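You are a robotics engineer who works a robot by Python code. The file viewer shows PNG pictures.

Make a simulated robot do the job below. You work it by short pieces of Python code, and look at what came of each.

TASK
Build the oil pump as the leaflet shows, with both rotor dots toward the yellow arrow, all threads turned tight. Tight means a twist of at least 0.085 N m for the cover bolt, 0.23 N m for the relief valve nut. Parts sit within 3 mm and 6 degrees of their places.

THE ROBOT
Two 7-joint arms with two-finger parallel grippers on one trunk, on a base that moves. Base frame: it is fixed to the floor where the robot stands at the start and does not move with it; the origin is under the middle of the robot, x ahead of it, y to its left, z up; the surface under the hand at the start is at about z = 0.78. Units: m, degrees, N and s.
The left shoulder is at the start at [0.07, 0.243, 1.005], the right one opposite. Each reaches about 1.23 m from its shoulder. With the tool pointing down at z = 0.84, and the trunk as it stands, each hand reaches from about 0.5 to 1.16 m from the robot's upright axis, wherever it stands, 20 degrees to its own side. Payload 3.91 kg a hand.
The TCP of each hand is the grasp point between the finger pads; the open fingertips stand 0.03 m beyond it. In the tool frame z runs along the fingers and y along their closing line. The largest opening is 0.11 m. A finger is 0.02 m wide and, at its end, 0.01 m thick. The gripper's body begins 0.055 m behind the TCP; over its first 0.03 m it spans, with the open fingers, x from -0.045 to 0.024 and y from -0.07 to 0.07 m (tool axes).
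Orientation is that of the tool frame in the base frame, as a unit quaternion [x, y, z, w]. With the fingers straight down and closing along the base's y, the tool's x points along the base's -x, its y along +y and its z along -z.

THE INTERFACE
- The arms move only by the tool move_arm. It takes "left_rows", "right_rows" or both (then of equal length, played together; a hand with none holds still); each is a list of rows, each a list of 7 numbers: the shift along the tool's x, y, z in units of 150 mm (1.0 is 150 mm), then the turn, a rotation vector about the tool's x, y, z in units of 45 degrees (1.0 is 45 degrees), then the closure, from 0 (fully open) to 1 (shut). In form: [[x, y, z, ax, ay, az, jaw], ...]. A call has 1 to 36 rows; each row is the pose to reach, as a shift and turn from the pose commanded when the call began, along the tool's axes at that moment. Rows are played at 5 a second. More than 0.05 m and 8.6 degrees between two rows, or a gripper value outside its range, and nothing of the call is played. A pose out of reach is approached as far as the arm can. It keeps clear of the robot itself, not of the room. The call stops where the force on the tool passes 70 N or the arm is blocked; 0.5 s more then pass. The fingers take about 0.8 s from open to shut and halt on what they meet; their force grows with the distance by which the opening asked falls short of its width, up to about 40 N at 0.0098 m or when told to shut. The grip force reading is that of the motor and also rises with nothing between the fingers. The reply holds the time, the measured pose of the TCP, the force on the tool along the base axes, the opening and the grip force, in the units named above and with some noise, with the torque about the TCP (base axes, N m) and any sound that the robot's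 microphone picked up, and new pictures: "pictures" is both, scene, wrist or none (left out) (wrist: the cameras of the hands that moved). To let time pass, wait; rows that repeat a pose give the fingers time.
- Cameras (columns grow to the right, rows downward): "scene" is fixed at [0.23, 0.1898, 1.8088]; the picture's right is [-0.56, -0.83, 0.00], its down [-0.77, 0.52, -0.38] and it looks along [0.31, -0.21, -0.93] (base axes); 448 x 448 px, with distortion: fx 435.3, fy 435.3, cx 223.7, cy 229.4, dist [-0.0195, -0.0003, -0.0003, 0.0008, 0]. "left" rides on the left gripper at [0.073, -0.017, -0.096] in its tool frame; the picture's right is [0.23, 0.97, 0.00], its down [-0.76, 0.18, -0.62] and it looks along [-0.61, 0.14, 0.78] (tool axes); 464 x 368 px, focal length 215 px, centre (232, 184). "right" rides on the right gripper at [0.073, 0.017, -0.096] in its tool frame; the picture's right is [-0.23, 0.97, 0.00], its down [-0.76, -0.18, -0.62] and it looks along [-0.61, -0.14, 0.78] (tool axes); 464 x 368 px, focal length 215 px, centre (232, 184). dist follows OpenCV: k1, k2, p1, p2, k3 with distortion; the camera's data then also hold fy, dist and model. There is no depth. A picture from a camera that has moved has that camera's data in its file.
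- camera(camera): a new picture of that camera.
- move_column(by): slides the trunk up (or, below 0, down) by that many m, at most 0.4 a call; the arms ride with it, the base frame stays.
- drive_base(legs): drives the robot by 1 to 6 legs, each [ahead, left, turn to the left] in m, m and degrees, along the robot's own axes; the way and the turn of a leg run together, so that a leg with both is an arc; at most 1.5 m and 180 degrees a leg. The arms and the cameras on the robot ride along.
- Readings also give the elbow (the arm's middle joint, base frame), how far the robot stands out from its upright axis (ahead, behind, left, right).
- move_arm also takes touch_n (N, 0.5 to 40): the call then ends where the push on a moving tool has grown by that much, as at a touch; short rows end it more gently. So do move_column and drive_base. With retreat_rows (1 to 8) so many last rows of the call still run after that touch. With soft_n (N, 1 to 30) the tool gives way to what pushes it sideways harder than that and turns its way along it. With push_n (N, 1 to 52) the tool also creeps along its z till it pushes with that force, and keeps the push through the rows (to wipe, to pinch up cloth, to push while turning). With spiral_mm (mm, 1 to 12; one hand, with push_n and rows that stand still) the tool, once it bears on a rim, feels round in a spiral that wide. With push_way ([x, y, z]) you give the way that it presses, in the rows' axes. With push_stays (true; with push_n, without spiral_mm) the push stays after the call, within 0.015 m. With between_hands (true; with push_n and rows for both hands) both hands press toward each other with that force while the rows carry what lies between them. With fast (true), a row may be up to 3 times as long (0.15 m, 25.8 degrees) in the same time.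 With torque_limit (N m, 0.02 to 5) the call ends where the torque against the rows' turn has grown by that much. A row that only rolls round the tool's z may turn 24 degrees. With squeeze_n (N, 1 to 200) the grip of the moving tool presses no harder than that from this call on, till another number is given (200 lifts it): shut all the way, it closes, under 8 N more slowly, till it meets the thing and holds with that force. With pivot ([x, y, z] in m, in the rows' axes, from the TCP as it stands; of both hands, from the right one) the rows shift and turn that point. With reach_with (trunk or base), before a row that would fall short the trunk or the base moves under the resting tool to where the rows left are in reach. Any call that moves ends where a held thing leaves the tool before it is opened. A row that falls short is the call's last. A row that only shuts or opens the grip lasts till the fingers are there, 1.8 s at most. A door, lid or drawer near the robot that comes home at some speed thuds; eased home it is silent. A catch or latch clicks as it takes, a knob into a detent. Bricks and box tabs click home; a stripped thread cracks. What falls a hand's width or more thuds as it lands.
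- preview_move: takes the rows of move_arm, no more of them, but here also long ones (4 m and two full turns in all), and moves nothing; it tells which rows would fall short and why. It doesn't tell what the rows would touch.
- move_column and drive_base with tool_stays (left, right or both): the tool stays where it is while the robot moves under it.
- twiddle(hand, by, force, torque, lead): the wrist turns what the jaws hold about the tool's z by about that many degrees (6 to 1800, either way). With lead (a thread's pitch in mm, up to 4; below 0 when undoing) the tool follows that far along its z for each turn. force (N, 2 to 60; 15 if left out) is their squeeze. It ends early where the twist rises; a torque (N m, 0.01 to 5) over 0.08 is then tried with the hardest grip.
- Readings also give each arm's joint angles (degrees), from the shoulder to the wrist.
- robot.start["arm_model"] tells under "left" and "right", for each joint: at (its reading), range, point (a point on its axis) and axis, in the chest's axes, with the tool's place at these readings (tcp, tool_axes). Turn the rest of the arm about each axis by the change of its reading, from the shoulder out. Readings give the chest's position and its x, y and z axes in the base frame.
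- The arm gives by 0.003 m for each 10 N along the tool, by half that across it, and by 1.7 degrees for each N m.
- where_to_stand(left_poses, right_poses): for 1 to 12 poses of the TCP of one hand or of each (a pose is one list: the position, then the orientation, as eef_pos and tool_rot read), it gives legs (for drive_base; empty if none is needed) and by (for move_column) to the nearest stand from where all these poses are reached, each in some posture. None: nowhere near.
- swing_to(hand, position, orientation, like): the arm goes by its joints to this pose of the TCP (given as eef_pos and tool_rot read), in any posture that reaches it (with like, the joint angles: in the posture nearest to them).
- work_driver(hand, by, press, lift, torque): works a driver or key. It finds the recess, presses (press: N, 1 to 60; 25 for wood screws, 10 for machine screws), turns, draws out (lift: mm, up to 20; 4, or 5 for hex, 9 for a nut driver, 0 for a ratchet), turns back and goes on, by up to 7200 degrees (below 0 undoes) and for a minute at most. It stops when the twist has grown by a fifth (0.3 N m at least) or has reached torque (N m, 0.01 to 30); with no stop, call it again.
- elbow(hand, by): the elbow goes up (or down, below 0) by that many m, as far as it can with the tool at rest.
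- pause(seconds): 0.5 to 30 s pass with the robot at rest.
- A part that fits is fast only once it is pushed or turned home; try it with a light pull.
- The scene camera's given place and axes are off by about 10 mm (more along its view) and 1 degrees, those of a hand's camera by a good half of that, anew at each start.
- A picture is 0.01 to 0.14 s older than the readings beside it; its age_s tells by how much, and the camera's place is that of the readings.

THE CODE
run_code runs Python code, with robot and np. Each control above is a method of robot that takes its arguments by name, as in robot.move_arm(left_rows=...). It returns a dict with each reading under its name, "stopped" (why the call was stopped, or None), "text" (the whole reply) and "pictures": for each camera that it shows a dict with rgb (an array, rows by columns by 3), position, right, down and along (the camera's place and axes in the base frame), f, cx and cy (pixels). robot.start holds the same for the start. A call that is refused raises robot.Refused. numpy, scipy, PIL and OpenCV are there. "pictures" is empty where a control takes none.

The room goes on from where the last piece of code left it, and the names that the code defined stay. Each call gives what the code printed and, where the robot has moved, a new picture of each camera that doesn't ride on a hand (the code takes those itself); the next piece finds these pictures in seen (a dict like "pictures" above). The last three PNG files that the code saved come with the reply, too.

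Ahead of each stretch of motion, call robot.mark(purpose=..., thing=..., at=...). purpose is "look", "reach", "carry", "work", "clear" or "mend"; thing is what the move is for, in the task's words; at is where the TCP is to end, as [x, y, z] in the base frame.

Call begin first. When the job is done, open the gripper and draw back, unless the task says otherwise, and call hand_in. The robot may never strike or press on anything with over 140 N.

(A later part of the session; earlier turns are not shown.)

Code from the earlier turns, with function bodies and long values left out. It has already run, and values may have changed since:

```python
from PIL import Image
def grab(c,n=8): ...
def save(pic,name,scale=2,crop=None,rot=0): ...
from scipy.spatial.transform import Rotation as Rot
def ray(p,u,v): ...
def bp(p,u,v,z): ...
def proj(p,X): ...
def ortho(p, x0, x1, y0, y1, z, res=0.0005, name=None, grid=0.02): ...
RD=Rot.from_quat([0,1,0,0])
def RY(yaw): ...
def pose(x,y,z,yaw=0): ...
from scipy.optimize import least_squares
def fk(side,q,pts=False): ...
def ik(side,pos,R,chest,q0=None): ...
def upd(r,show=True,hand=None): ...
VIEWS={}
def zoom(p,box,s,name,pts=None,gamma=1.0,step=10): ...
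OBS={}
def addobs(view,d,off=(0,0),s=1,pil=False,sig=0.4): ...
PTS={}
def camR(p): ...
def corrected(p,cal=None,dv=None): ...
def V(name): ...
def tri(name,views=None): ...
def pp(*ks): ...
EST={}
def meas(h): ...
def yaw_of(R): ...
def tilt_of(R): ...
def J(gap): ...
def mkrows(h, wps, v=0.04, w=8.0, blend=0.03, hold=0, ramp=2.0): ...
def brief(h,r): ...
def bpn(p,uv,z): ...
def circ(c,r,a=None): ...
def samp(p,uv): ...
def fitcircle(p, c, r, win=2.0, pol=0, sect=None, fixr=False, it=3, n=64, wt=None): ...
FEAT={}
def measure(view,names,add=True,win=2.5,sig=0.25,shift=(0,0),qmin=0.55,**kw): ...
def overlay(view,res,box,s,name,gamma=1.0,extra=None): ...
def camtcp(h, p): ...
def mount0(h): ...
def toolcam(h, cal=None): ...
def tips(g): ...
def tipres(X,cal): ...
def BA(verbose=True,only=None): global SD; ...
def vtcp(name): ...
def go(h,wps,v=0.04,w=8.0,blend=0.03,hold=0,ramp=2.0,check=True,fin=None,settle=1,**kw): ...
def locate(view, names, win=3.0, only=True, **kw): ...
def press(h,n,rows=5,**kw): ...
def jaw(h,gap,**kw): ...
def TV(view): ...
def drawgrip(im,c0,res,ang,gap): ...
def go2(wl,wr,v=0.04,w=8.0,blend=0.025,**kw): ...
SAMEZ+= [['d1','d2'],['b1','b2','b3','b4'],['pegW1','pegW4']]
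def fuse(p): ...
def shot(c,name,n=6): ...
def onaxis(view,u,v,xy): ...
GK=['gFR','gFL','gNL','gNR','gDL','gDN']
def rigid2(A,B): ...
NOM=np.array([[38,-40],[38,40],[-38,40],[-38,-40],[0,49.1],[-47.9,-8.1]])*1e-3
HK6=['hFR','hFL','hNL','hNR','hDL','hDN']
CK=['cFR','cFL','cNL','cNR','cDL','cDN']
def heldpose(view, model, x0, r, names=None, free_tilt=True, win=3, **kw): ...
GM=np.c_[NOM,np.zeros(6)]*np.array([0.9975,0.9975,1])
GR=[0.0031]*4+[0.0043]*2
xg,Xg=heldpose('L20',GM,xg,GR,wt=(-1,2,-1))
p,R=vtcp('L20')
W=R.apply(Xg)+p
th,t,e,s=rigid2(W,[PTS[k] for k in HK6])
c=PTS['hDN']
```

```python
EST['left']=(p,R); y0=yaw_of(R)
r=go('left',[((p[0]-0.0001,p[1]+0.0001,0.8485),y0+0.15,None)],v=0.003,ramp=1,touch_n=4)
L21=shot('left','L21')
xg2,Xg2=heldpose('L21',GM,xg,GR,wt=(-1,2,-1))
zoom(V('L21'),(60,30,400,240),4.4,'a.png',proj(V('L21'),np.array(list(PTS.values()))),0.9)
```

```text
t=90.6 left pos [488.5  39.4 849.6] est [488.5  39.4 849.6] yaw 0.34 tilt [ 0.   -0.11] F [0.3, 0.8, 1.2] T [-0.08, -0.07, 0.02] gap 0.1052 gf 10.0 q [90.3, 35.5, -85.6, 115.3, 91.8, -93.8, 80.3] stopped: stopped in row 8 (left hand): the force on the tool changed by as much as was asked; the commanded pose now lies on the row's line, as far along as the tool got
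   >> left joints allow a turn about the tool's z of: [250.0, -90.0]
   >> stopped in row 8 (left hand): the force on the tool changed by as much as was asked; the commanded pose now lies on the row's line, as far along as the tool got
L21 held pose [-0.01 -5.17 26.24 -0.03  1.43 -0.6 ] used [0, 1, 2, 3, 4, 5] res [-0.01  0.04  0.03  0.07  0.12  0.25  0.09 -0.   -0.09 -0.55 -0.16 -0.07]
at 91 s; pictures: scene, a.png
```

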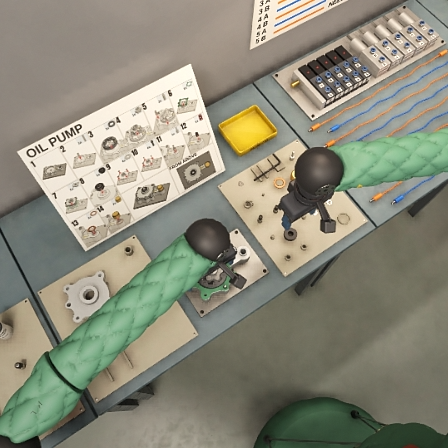

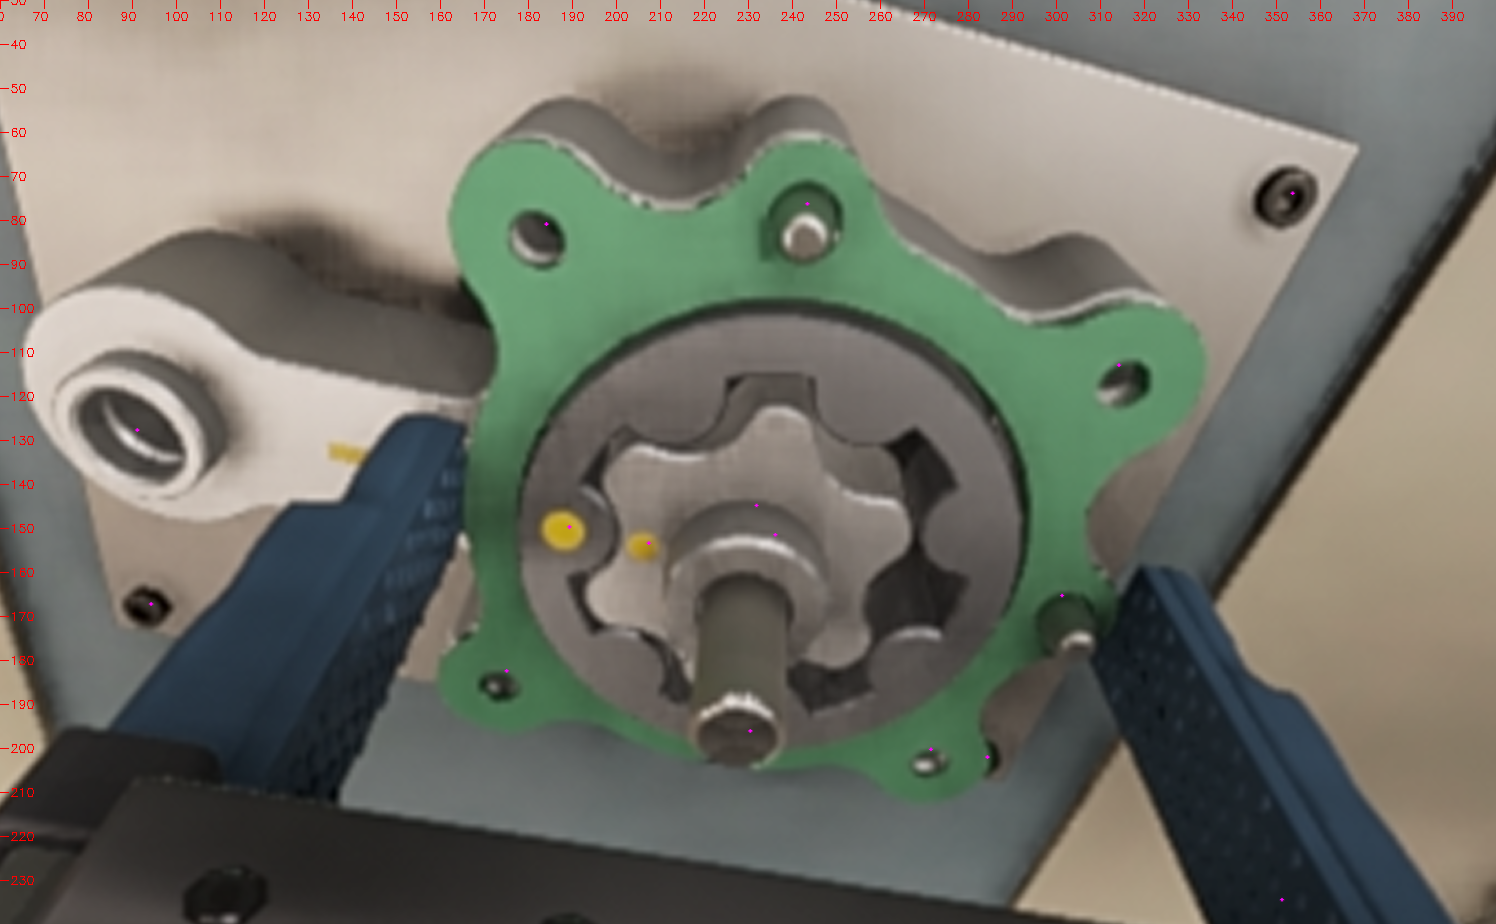

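```python
robot.mark(purpose='clear',thing='gasket',at=[0.4875,0.0394,0.91])
EST['left']=(np.array([0.4875,0.0395,0.8493]),EST['left'][1]); p=EST['left'][0]
r=go('left',[(p+[0,0,0.0003],None,0.11)],v=0.004,ramp=0,hold=2)
r=go('left',[((p[0],p[1],0.905),0,None)],v=0.025)
L22=shot('left','L22')
res=locate('L22',['fsNL','fsFR','hValve'],win=3)
th,hc,_,_=rigid2(NOM,[PTS[k] for k in HK6])
for i,k in enumerate(HK6[:4]):
    f=fitcircle(V('L22'),PTS[k]+[0,0,0.0012],0.0105,win=2,wt=(1,-2,1),sect=[(np.degrees(np.arctan2(NOM[i,1],NOM[i,0]))-90,np.degrees(np.arctan2(NOM[i,1],NOM[i,0]))+90)],fixr=True); print(k,np.round((f['c']-PTS[k])*1e3,2),f['q'])
f=fitcircle(V('L22'),[hc[0],hc[1],0.8202],0.039,win=2,wt=(-1,2,-1),sect=[(110,250)],fixr=True); print(f['c'],hc)
zoom(V('L22'),(90,20,370,200),5.3,'a.png',None,0.9)
```

```text
t=91.6 left pos [488.6  39.3 849.6] est [487.5  39.5 849.6] yaw 0.34 tilt [-0.11 -0.  ] F [-0.2, 1.1, 1.5] T [-0.03, 0.0, 0.01] gap 0.1096 gf 0.1 q [90.3, 35.4, -85.6, 115.2, 91.8, -93.8, 80.3] stopped: None
   >> left joints allow a turn about the tool's z of: [250.0, -90.0]
t=93.1 left pos [486.7  39.7 906.3] est [487.5  39.5 905. ] yaw -0.12 tilt [0.12 0.46] F [0.0, 0.7, 0.4] T [-0.01, 0.02, 0.01] gap 0.1101 gf 0.1 q [93.4, 35.0, -82.9, 114.6, 95.6, -97.3, 80.0] stopped: None
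   >> left joints allow a turn about the tool's z of: [250.0, -90.0]
fsNL      c [426.68 100.42 791.49] r 4.32 dpx [-0.03 -0.09] q 0.86 mad 0.19 
fsFR      c [548.41 -81.5  791.52] r 4.72 dpx [0.18 0.01] q 0.70 mad 0.18 
hValve    c [487.98 -57.99 826.01] r 7.25 dpx [-0.2   0.12] q 0.78 mad 0.19 
cost obs 109.9 (n 736) extra 20.4 prior 39.1
scene [ 2.76 -8.79  0.72 -0.18  0.73 -0.22] +- [2.58 3.   1.01 0.16 0.14 0.06]
left [-6.69 -0.92 -6.08 -0.59 -0.42 -0.05] +- [0.2  0.38 0.51 0.07 0.06 0.05]
right [ 1.54 -4.6   7.23 -0.27 -0.1   0.41] +- [0.17 0.36 0.5  0.07 0.06 0.04]
L22 3 rms 0.18 worst hValve [ 0.19 -0.13] [-0.56  0.62 -0.39  0.02  0.02 -0.04]
vision tcp [486.88  40.56 905.18] yaw -0.19 tilt [0.06 0.44]  minus est [-0.62  1.06  0.18]
hFR [0.51 0.03 1.2 ] 0.90625
hFL [0.13 0.98 1.2 ] 0.875
hNL [-0.11  0.41  1.2 ] 0.8125
hNR [-0.38  0.16  1.2 ] 0.8125
[0.487  0.0351 0.8202] [0.4875 0.0345]
at 93 s; pictures: scene, a.png
```

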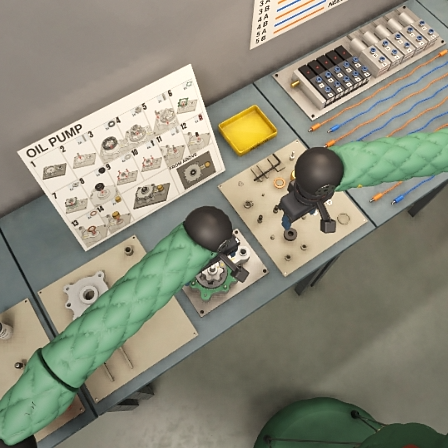

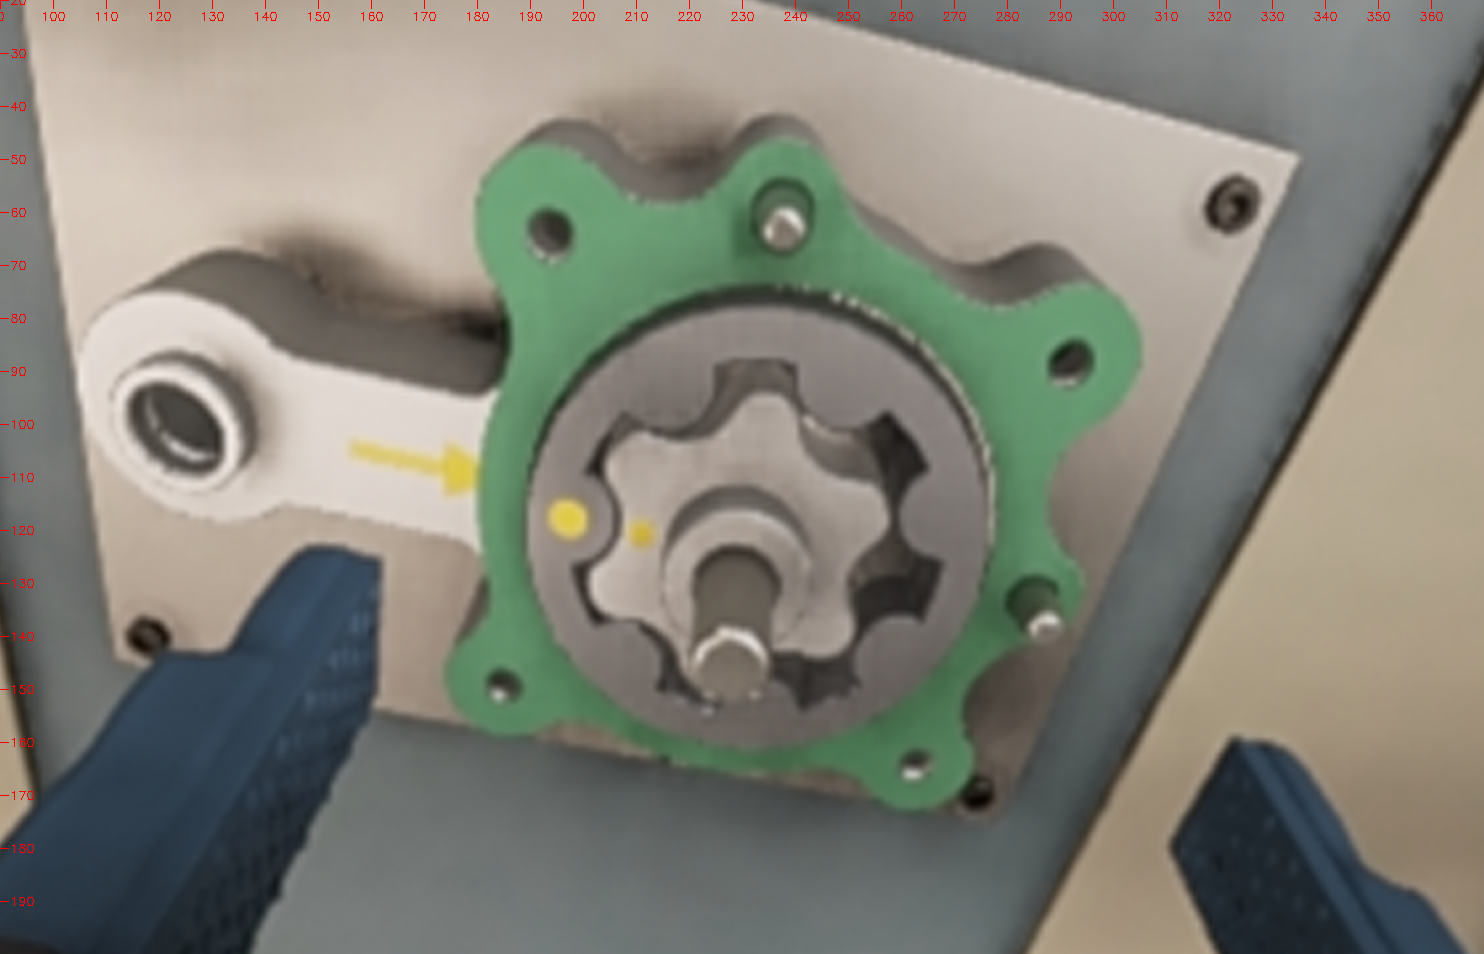

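```python
EST['left']=vtcp('L22'); pp('cBoss'); c=PTS['cBoss']
robot.mark(purpose='reach',thing='cover',at=[c[0],c[1],0.833])
r=go('left',[((0.50,0.07,0.915),0,0.10),((c[0],c[1],0.90),-9,0.065),((c[0],c[1],0.855),-9,0.065)],blend=0.025)
L23=shot('left','L23')
res=locate('L23',['cNR','cNL','cDN','cDL','cFR','cBoss'],win=3)
overlay('L23',res,(110,40,380,230),5.5,'a.png',0.9)
```

```text
cBoss [603.2 300.  813.2] [0.3 0.4 0.7]
t=96.3 left pos [602.  299.7 853.5] est [603.2 300.  855. ] yaw -8.95 tilt [-0.02 -0.23] F [0.3, -0.4, 0.0] T [0.0, 0.03, 0.02] gap 0.0651 gf 0.0 q [88.0, 53.5, -82.9, 103.3, 90.0, -95.3, 40.8] stopped: None
   >> left joints allow a turn about the tool's z of: [210.0, -130.0]
cNR       c [560.01 269.29 800.68] r 3.67 dpx [-0.05 -0.13] q 0.66 mad 0.29 
cNL       c [572.25 348.49 800.64] r 3.66 dpx [ 0.02 -0.17] q 0.59 mad 0.22 
cDN       c [555.21 302.62 800.62] r 4.69 dpx [0.3  0.05] q 0.81 mad 0.18 
cDL       c [612.59 350.74 800.67] r 4.05 dpx [-0.65  1.03] q 0.59 mad 0.15 
cFR       c [634.9  257.25 800.64] r 3.43 dpx [ 0.16 -0.03] q 0.67 mad 0.10 
cBoss     c [603.32 299.59 813.51] r 12.81 dpx [-0.19  0.14] q 0.89 mad 0.17 
cost obs 117.5 (n 748) extra 20.5 prior 39.7
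scene [ 2.69 -8.75  0.77 -0.18  0.73 -0.21] +- [2.57 3.   0.99 0.16 0.14 0.06]
left [-6.66 -0.89 -6.06 -0.57 -0.43 -0.05] +- [0.2  0.38 0.51 0.07 0.06 0.05]
right [ 1.55 -4.59  7.23 -0.27 -0.11  0.41] +- [0.16 0.36 0.5  0.07 0.06 0.04]
L23 6 rms 0.53 worst cDL [ 0.64 -1.02] [-0.46  0.18 -0.3  -0.01  0.02  0.04]
vision tcp [602.49 299.46 853.31] yaw -8.90 tilt [-0.1  -0.26]  minus est [-0.66 -0.5  -1.69]
at 96 s; pictures: scene, a.png
```

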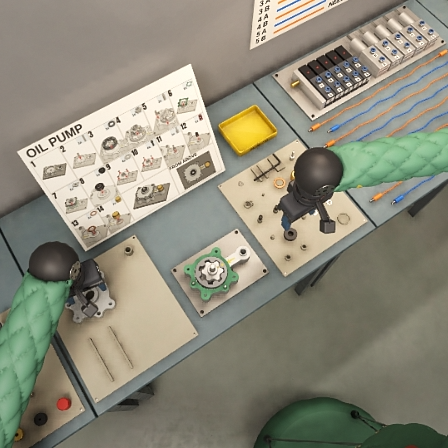

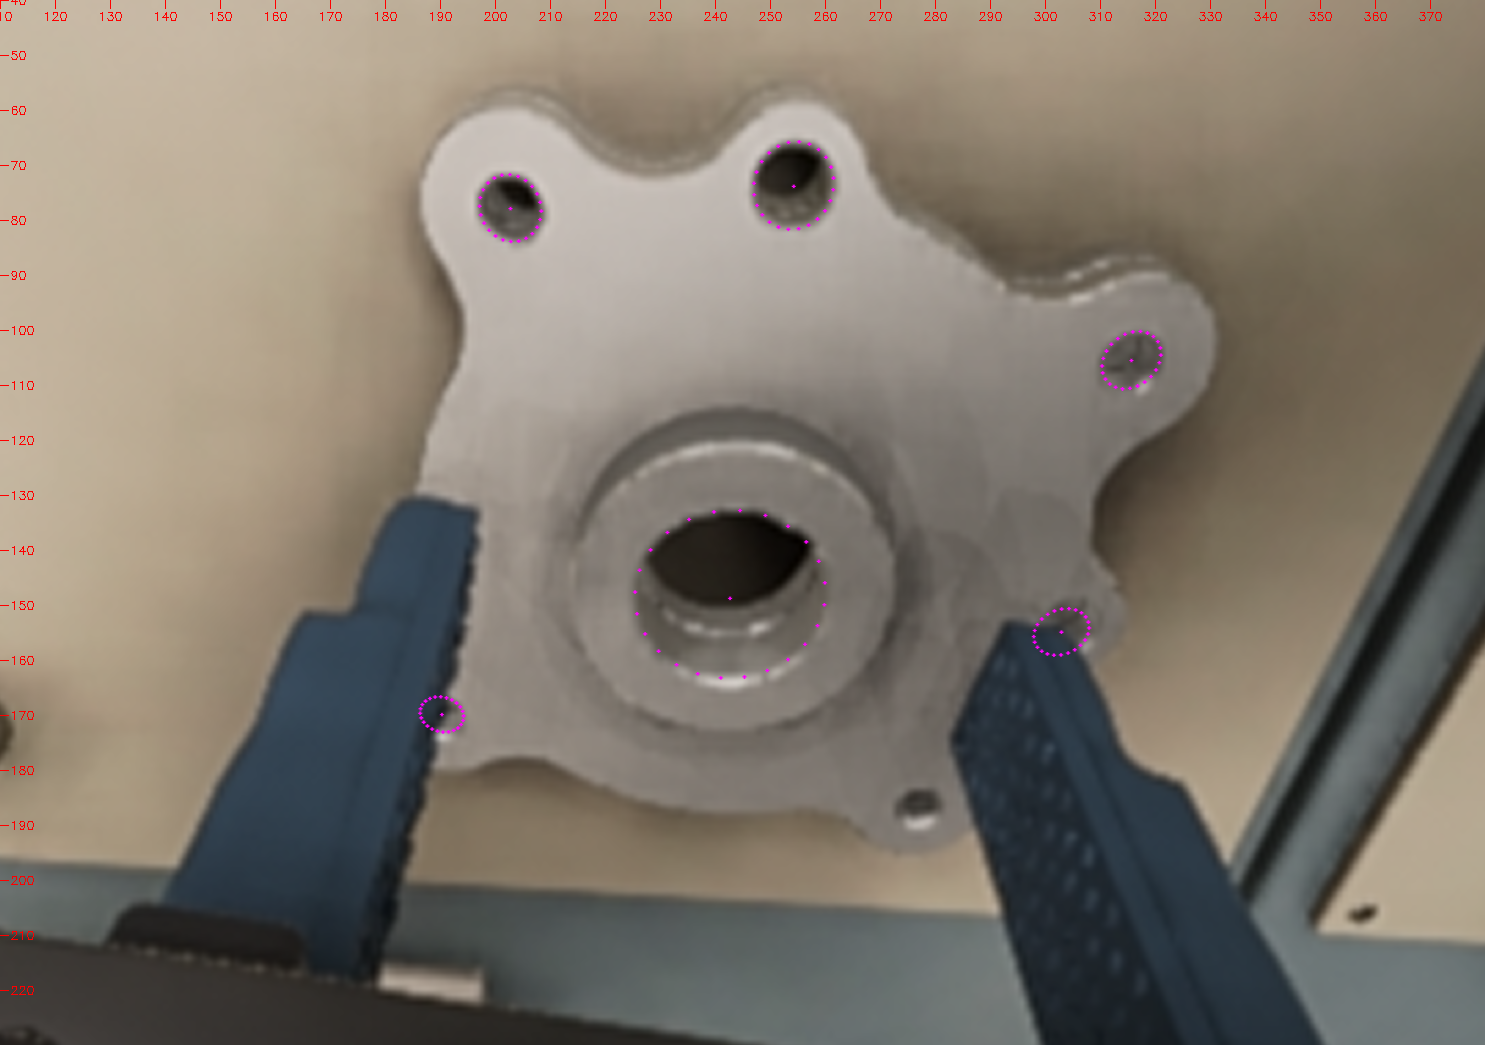

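```python
OBS.pop(('L23','cDL')); OBS.pop(('L23','cFR')); addobs('L23',dict(cFL=(918,807)),(110,40),5.5,sig=0.4)
BA(only=['L23']); EST['left']=vtcp('L23'); c=PTS['cBoss']; pp('cBoss','cFR')
thc,cc,e,s=rigid2(NOM,[PTS[k] for k in CK]); print(thc,cc,s, Rot.from_euler('z',-thc,degrees=True).apply(np.r_[c[:2]-cc,c[2]-PTS['cFR'][2]])*1e3)
r=go('left',[((c[0],c[1],0.843),-9,0.058),((c[0],c[1],0.8332),-9,0.054)],v=0.012,fin=0.0,squeeze_n=40)
L24=shot('left','L24')
CM=np.vstack([np.c_[NOM,np.zeros(6)]]); CR=[0.0036]*4+[0.0046]*2
xc,Xc=heldpose('L24',CM,np.array([0,3.2,32.5,0,0,0.]),CR,pol=1)
zoom(L24,(110,40,380,230),5.5,'a.png',proj(toolcam('left'),np.vstack([circ(Xc[i],CR[i]) for i in range(6)])),0.9)
```

```text
cost obs 112.1 (n 746) extra 20.5 prior 39.4
scene [ 2.75 -8.87  0.75 -0.19  0.73 -0.21] +- [2.57 3.   0.99 0.16 0.14 0.06]
left [-6.69 -0.89 -6.06 -0.57 -0.42 -0.04] +- [0.2  0.38 0.51 0.07 0.06 0.05]
right [ 1.55 -4.59  7.23 -0.27 -0.11  0.41] +- [0.16 0.36 0.5  0.07 0.06 0.04]
L23 5 rms 0.21 worst cDN [-0.27 -0.12] [-0.38  0.17 -0.46  0.    0.02  0.02]
cBoss [603.2 299.7 813.6] [0.3 0.3 0.7]
cFR [634.9 257.1 800.7] [0.4 0.3 0.7]
-9.096404220569184 [0.6038 0.3028] 1.0011886178193465 [-0.0967 -3.1529 12.8585]
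t=98.5 left pos [603.2 299.9 834.4] est [603.2 299.7 833.2] yaw -8.83 tilt [0. 0.] F [0.8, 1.7, 3.5] T [-0.17, -0.12, 0.07] gap 0.0435 gf 40.0 q [86.6, 53.7, -83.2, 103.5, 88.5, -94.0, 40.9] stopped: None
   >> left joints allow a turn about the tool's z of: [210.0, -130.0]
L24 held pose [ 0.24  3.27 33.13 -0.06  0.75  0.12] used [2, 3, 4, 5] res [ 0.18 -0.04  0.1   0.17 -0.29  0.07 -0.09 -0.2 ]
at 98 s; pictures: scene, a.png
```

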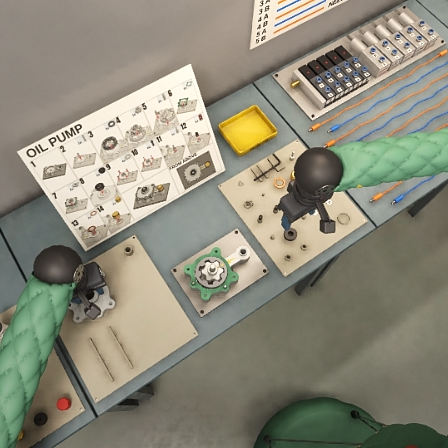

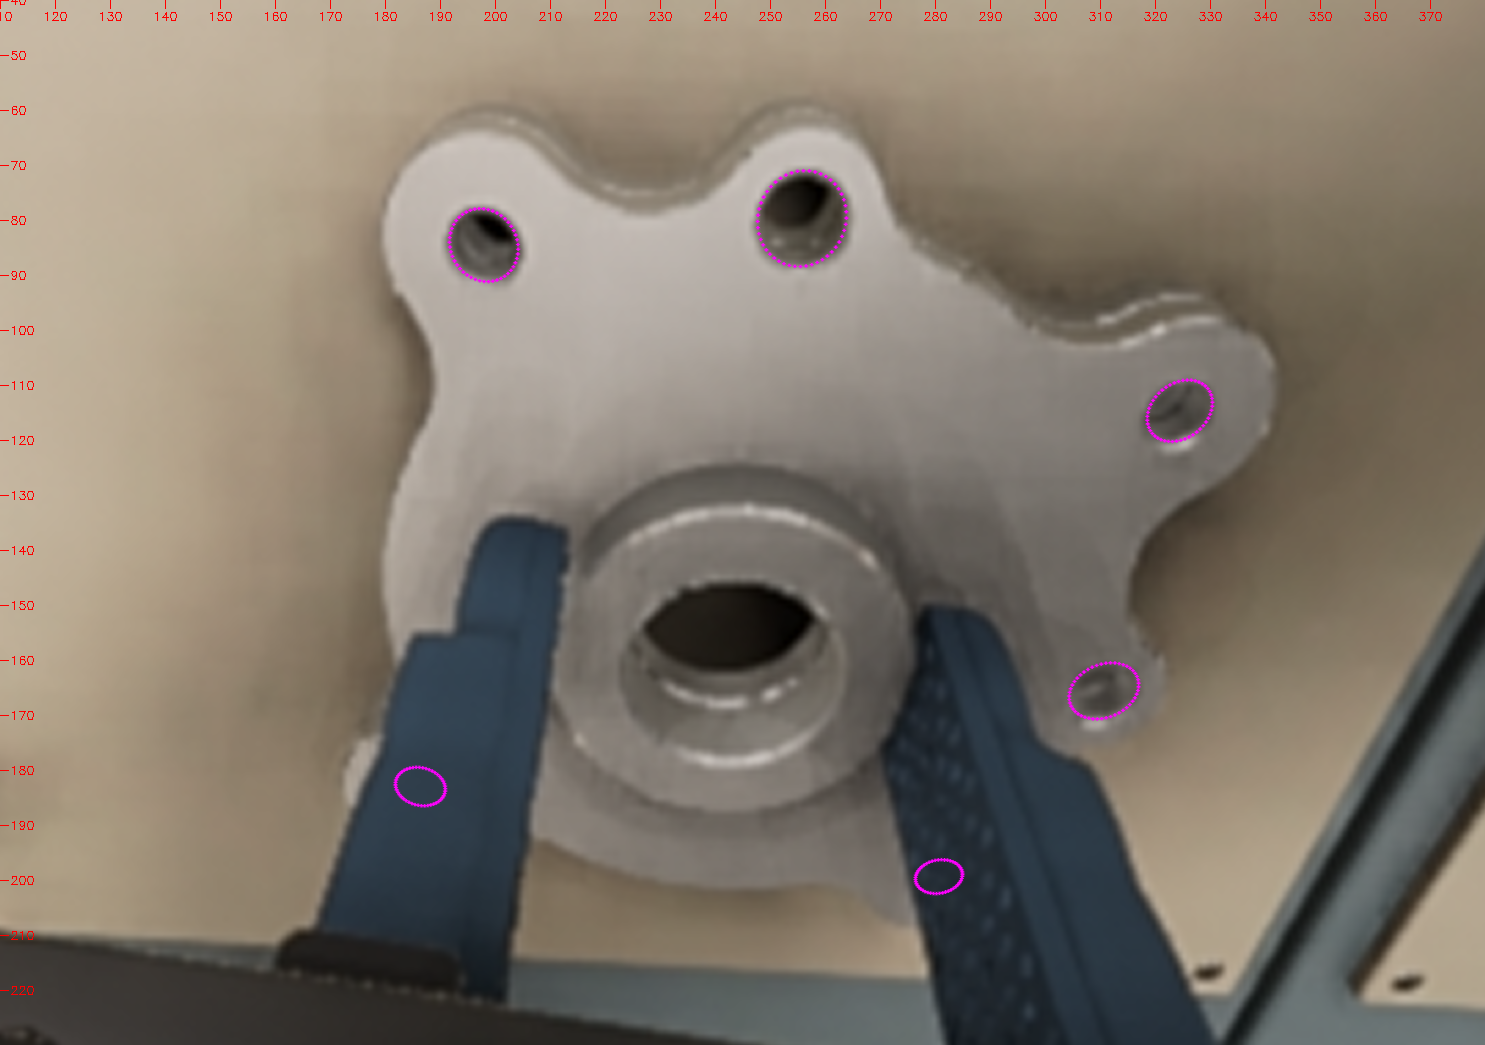

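```python
robot.mark(purpose='carry',thing='cover',at=[0.4875,0.0313,0.8695])
p=EST['left'][0]
r=go('left',[((p[0],p[1],0.87),-9,None),((0.57,0.22,0.935),-6,None),((0.4875,0.0313,0.935),0,None),((0.4875,0.0313,0.888),0,None)],v=0.032,blend=0.02)
L25=shot('left','L25')
xc2,Xc2=heldpose('L25',CM,xc*[1,1,1,0,0,1],CR,pol=1)
zoom(V('L25'),(60,30,400,240),4.4,'a.png',proj(V('L25'),np.array(list(PTS.values()))),0.9)
```

```text
t=102.4 left pos [488.1  32.4 888.4] est [487.5  31.3 888. ] yaw 0.00 tilt [ 0.   -0.11] F [1.1, -0.2, -3.5] T [0.0, -0.03, 0.0] gap 0.0435 gf 40.0 q [91.3, 34.3, -82.8, 114.6, 93.6, -96.5, 80.7] stopped: None
   >> left joints allow a turn about the tool's z of: [250.0, -90.0]
L25 held pose [ 0.22  3.11 32.31 -1.34  0.61 -0.33] used [2, 3, 4, 5] res [-0.12 -0.02 -0.07 -0.2   0.18 -0.02  0.06  0.34]
at 102 s; pictures: scene, a.png
```

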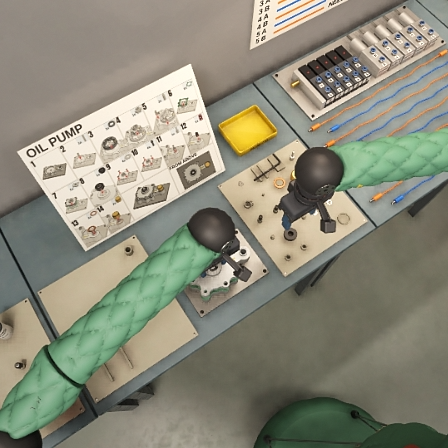

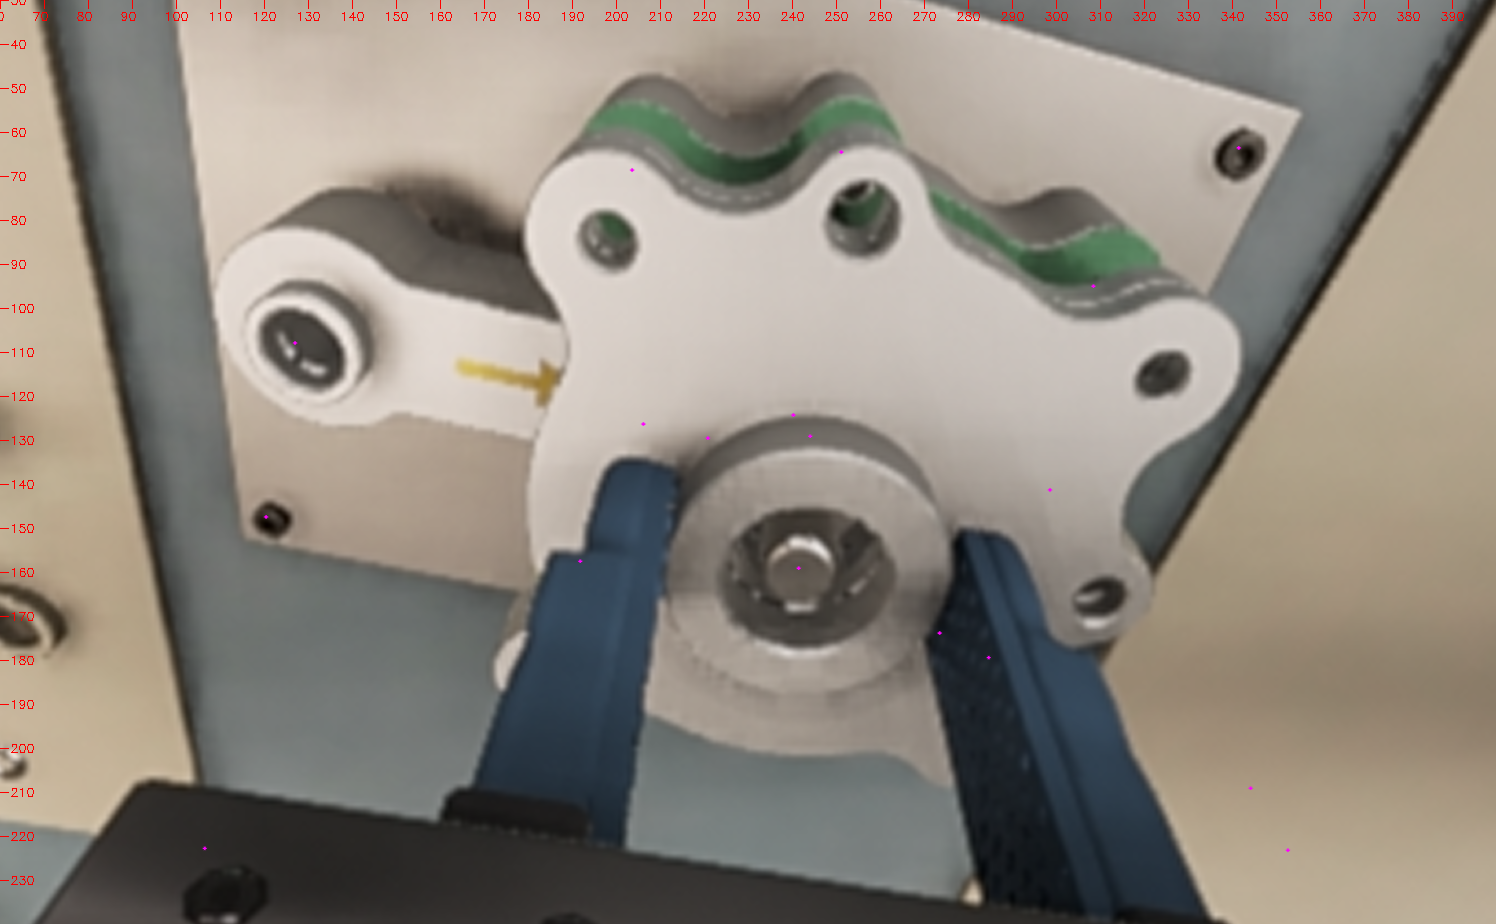

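```python
res=locate('L25',['fsNL','fsFR','hValve'],win=3)
xc3,Xc3=heldpose('L24',CM,xc*[1,1,1,0,0,1],CR,pol=1,free_tilt=False)
xc4,Xc4=heldpose('L25',CM,xc*[1,1,1,0,0,1],CR,pol=1,free_tilt=False)
p,R=vtcp('L25')
W=R.apply((Xc3+Xc4)/2+[0,0,0.016])+p; print(W)
th,t,e,s=rigid2(W,[PTS[k] for k in HK6]); print('turn',th,'shift',(np.mean([PTS[k] for k in HK6],0)-W.mean(0))*1e3)
print('pins',(PTS['hDL']-W[4])*1e3,(PTS['hDN']-W[5])*1e3)
```

```text
fsNL      c [426.75 100.5  791.55] r 4.43 dpx [ 0.   -0.01] q 0.69 mad 0.20 
fsFR      c [548.06 -81.47 791.58] r 4.55 dpx [ 0.1  -0.24] q 0.64 mad 0.27 
hValve    c [488.07 -57.86 826.07] r 7.28 dpx [-0.1   0.23] q 0.70 mad 0.16 
cost obs 113.1 (n 752) extra 20.7 prior 41.3
scene [ 2.62 -8.87  0.8  -0.19  0.73 -0.22] +- [2.57 3.   0.99 0.16 0.14 0.06]
left [-6.69 -0.89 -6.12 -0.57 -0.43 -0.04] +- [0.2  0.38 0.51 0.07 0.06 0.05]
right [ 1.55 -4.58  7.2  -0.27 -0.11  0.41] +- [0.17 0.36 0.5  0.07 0.06 0.04]
L25 3 rms 0.21 worst fsFR [-0.15  0.22] [-0.96 -0.84  0.2  -0.04  0.01 -0.02]
vision tcp [487.86  31.4  888.33] yaw 0.04 tilt [ 0.02 -0.18]  minus est [0.36 0.1  0.33]
L24 held pose [ 0.22  3.29 32.86 -0.    0.    0.15] used [2, 3, 4, 5] res [ 0.07 -0.12  0.19  0.16 -0.15  0.32 -0.12 -0.28]
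L25 held pose [-0.02  3.34 33.77 -0.    0.   -0.38] used [2, 4, 5] res [-0.46 -0.04  0.17  0.13  0.07 -0.05]
[[ 0.5257 -0.0055  0.8391]
 [ 0.5258  0.0745  0.8389]
 [ 0.4498  0.0746  0.8389]
 [ 0.4497 -0.0054  0.8391]
 [ 0.4878  0.0837  0.8389]
 [ 0.4399  0.0265  0.839 ]]
turn -0.03553048078654641 shift [ -0.2429  -0.0749 -19.9099]
pins [ -0.3724  -0.1448 -19.8655] [ -0.3021   0.0495 -19.9055]
at 102 s; pictures: none, as the robot has not moved
```

```python
EST['left']=(p,R)
r=go('left',[((p[0]-0.0003,p[1]-0.0001,0.865),0,None)],v=0.003,ramp=1,touch_n=12)
L26=shot('left','L26')
res=locate('L26',['fsNL','fsFR','hValve'],win=3)
zoom(V('L26'),(60,30,400,240),4.4,'a.png',None,0.9)
```

```text
t=104.4 left pos [488.2  31.2 868.6] est [487.6  31.3 865. ] yaw 0.00 tilt [ 0.   -0.11] F [-0.1, 0.9, 5.1] T [-0.22, -0.05, 0.03] gap 0.0435 gf 40.2 q [90.0, 34.3, -83.5, 114.8, 92.1, -95.7, 80.7] stopped: None
   >> left joints allow a turn about the tool's z of: [250.0, -90.0]
fsNL      c [426.8  100.57 791.59] r 4.45 dpx [0.05 0.04] q 0.64 mad 0.23 
fsFR      c [547.92 -81.65 791.62] r 4.80 dpx [-0.08 -0.4 ] q 0.66 mad 0.23 
hValve    c [487.54 -57.4  826.15] r 6.82 dpx [ 0.49 -0.39] q 0.62 mad 0.18 
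cost obs 114.0 (n 758) extra 20.7 prior 42.3
scene [ 2.55 -8.85  0.81 -0.19  0.74 -0.22] +- [2.57 3.   0.99 0.16 0.14 0.06]
left [-6.69 -0.9  -6.14 -0.57 -0.42 -0.05] +- [0.2  0.38 0.51 0.07 0.06 0.05]
right [ 1.55 -4.58  7.18 -0.27 -0.11  0.41] +- [0.16 0.36 0.5  0.07 0.06 0.04]
L26 3 rms 0.19 worst fsFR [0.25 0.11] [-0.71 -0.16 -0.35 -0.    0.02  0.06]
vision tcp [488.11  31.3  869.  ] yaw 0.08 tilt [ 0.06 -0.11]  minus est [ 0.54 -0.01  4.  ]
at 104 s; pictures: scene, a.png
```

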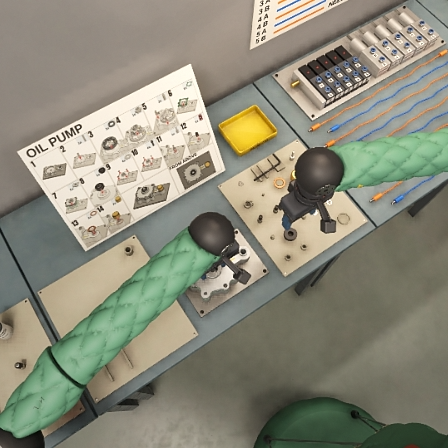

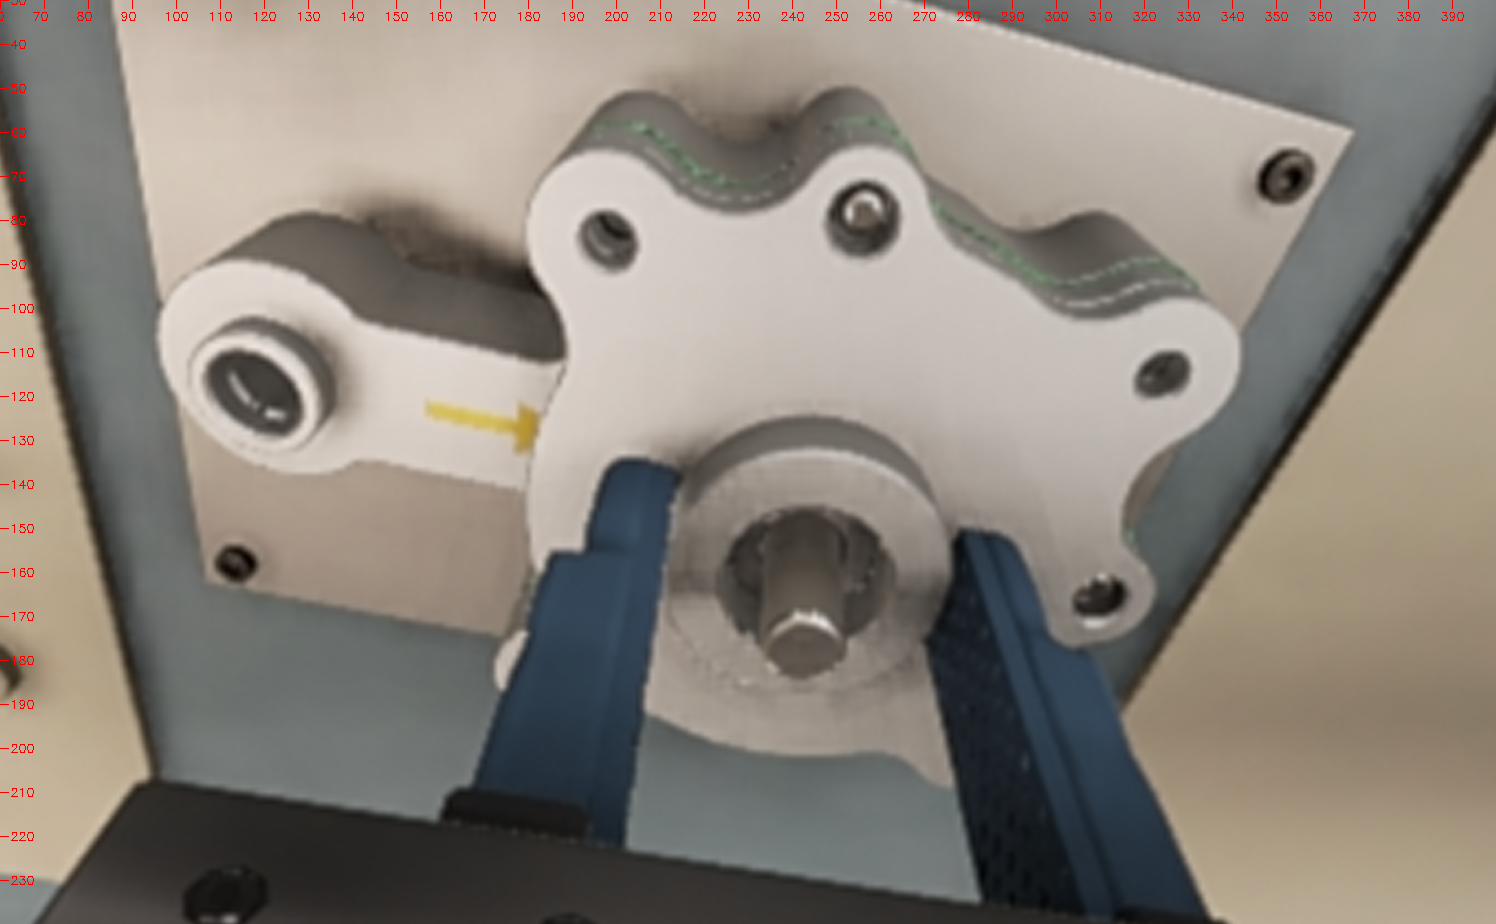

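```python
robot.mark(purpose='work',thing='cover',at=[0.4878,0.0313,0.869])
r=press('left',25,4)
L27=shot('left','L27')
res=locate('L27',['fsNL','fsFR','hValve'],win=3)
Image.fromarray(np.vstack([zoom(VIEWS[v],(170,40,350,125),8,None,None,0.9) for v in('L26','L27')])).save('a.png')
```

```text
t=105.4 left pos [488.1  31.2 868.6] est [488.1  31.2 868.6] yaw 0.11 tilt [ 0.23 -0.11] F [-2.2, 2.2, 22.7] T [0.09, 0.11, -0.02] gap 0.0435 gf 40.2 q [89.8, 34.3, -83.5, 114.6, 91.9, -95.7, 80.6] stopped: None
   >> left joints allow a turn about the tool's z of: [250.0, -90.0]
fsNL      c [426.73 100.51 791.63] r 4.51 dpx [ 0.05 -0.09] q 0.59 mad 0.29 
fsFR      c [548.16 -81.53 791.65] r 4.75 dpx [ 0.07 -0.19] q 0.66 mad 0.28 
hValve    c [487.58 -57.38 826.18] r 6.84 dpx [ 0.51 -0.36] q 0.59 mad 0.19 
cost obs 114.3 (n 764) extra 20.9 prior 43.0
scene [ 2.49 -8.83  0.82 -0.19  0.74 -0.22] +- [2.57 3.   0.99 0.16 0.14 0.06]
left [-6.69 -0.9  -6.16 -0.57 -0.42 -0.05] +- [0.2  0.38 0.51 0.07 0.06 0.05]
right [ 1.55 -4.58  7.16 -0.27 -0.11  0.41] +- [0.16 0.36 0.5  0.07 0.06 0.04]
L27 3 rms 0.10 worst fsFR [ 0.12 -0.06] [-0.78 -0.21 -0.33  0.01  0.03 -0.  ]
vision tcp [487.98  31.2  869.04] yaw 0.08 tilt [ 0.22 -0.1 ]  minus est [-0.12 -0.    0.44]
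at 105 s; pictures: scene, a.png
```

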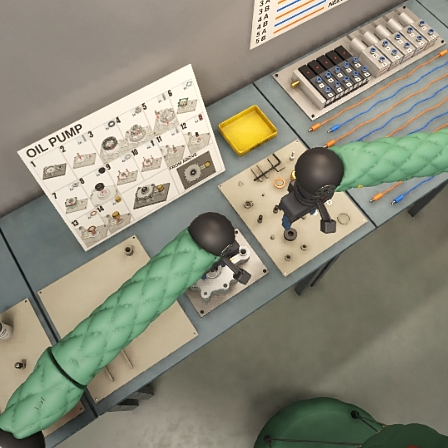

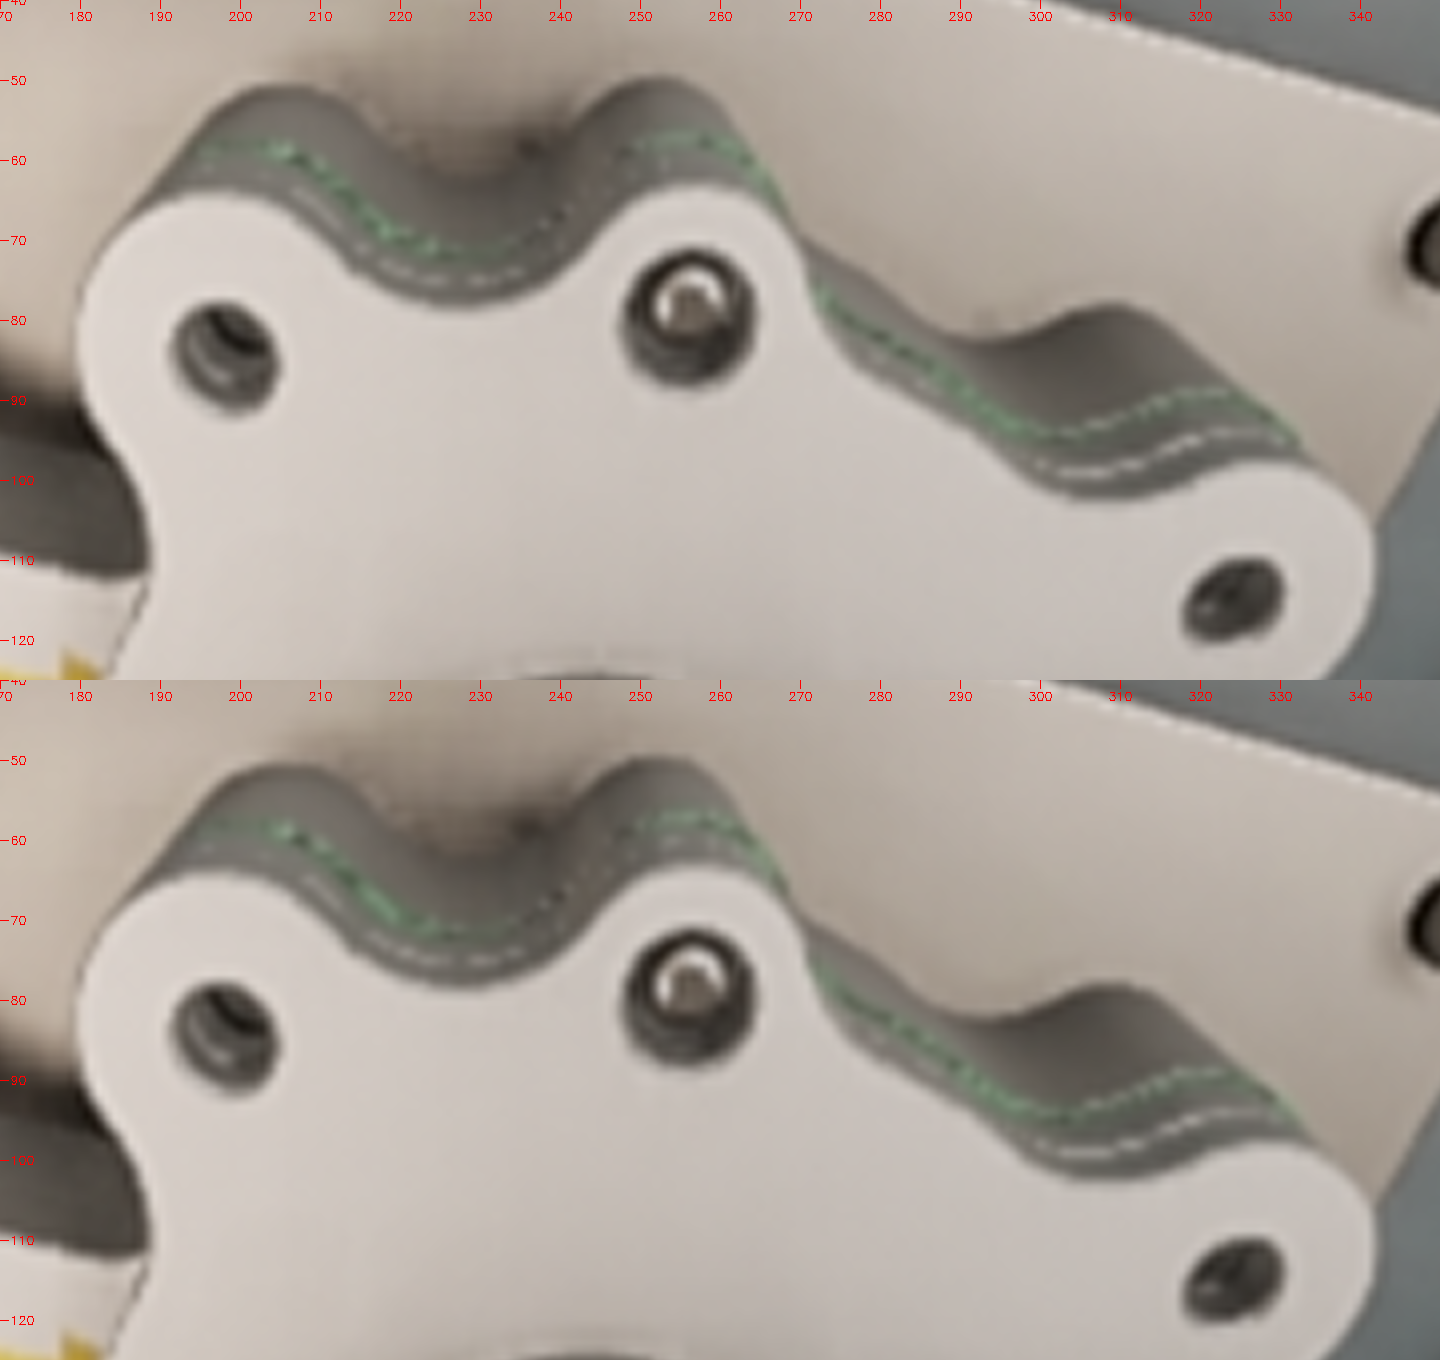

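```python
p,R=vtcp('L27'); EST['left']=(p-[0,0,0.0095],R)
robot.mark(purpose='clear',thing='cover',at=[0.50,0.33,0.98])
r=go('left',[(p-[0,0,0.001],None,None)],v=0.005,ramp=0,fin=0.06,settle=0)
r=go('left',[((p[0],p[1],0.915),0,0.11)],v=0.025)
L28=shot('left','L28')
for k,h in zip(['kFR','kFL','kNL','kNR','kDL','kDN'],HK6):
    PTS[k]=np.r_[PTS[h][:2],0.8362]; FEAT[k]=dict(r=0.0036 if k[1]!='D' else 0.0046,pol=1)
KK=['kFR','kFL','kNL','kNR','kDL','kDN']; SAMEZ.append(KK)
res=locate('L28',['fsNL','fsFR','hValve'],win=3)
res.update(measure('L28',KK,win=2)); 
overlay('L28',res,(90,20,370,200),5.3,'a.png',0.9)
zoom(V('R19'),(0,0,464,260),3.2,'b.png',proj(V('R19'),np.array(list(PTS.values()))),0.9)
```

```text
t=106.3 left pos [488.   30.3 867.8] est [488.   31.2 868. ] yaw 0.11 tilt [0.11 0.11] F [0.1, 0.3, -0.3] T [0.03, -0.01, 0.01] gap 0.0596 gf 0.2 q [89.8, 34.3, -83.4, 114.8, 91.9, -95.8, 80.7] stopped: None
   >> left joints allow a turn about the tool's z of: [250.0, -90.0]
t=107.9 left pos [486.6  31.3 913.7] est [488.   31.2 915. ] yaw 0.11 tilt [0.11 0.23] F [0.2, -0.2, 0.0] T [0.05, 0.02, -0.01] gap 0.1099 gf 0.2 q [92.3, 33.8, -81.1, 114.1, 95.4, -98.5, 80.9] stopped: None
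   >> left joints allow a turn about the tool's z of: [250.0, -90.0]
fsNL      c [426.87 100.45 791.62] r 4.32 dpx [-0.1   0.07] q 0.88 mad 0.19 
fsFR      c [548.41 -81.57 791.65] r 4.55 dpx [0.04 0.02] q 0.88 mad 0.20 
hValve    c [487.77 -57.66 826.11] r 7.05 dpx [ 0.07 -0.14] q 0.84 mad 0.24 
cost obs 114.6 (n 770) extra 20.9 prior 43.7
scene [ 2.56 -8.86  0.85 -0.19  0.73 -0.22] +- [2.57 3.   0.99 0.16 0.14 0.06]
left [-6.7  -0.89 -6.18 -0.57 -0.42 -0.05] +- [0.2  0.38 0.51 0.07 0.06 0.05]
right [ 1.55 -4.58  7.18 -0.27 -0.1   0.41] +- [0.16 0.36 0.5  0.07 0.06 0.04]
L28 3 rms 0.11 worst hValve [-0.07  0.13] [-0.11 -0.09  0.77 -0.01  0.    0.02]
vision tcp [487.45  30.51 914.26] yaw 0.03 tilt [0.12 0.13]  minus est [-0.53 -0.69 -0.74]
kFR       c [526.01  -5.67 836.2 ] r 3.53 dpx [-0.22  0.46] q 0.72 mad 0.20 
kFL       c [525.63  74.1  836.2 ] r 3.32 dpx [-0.15 -0.17] q 0.86 mad 0.12 
kNL       c [450.01  74.31 836.2 ] r 3.64 dpx [-0.63  0.5 ] q 0.92 mad 0.10 
kNR       c [450.08  -5.73 836.2 ] r 3.74 dpx [-0.47  0.51] q 0.88 mad 0.09 
kDL       c [487.55  82.9  836.2 ] r 4.51 dpx [-0.68 -0.09] q 0.78 mad 0.19 
kDN       c [440.01  26.38 836.2 ] r 4.66 dpx [-0.42  0.54] q 0.89 mad 0.11
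at 108 s; pictures: scene, a.png, b.png
```

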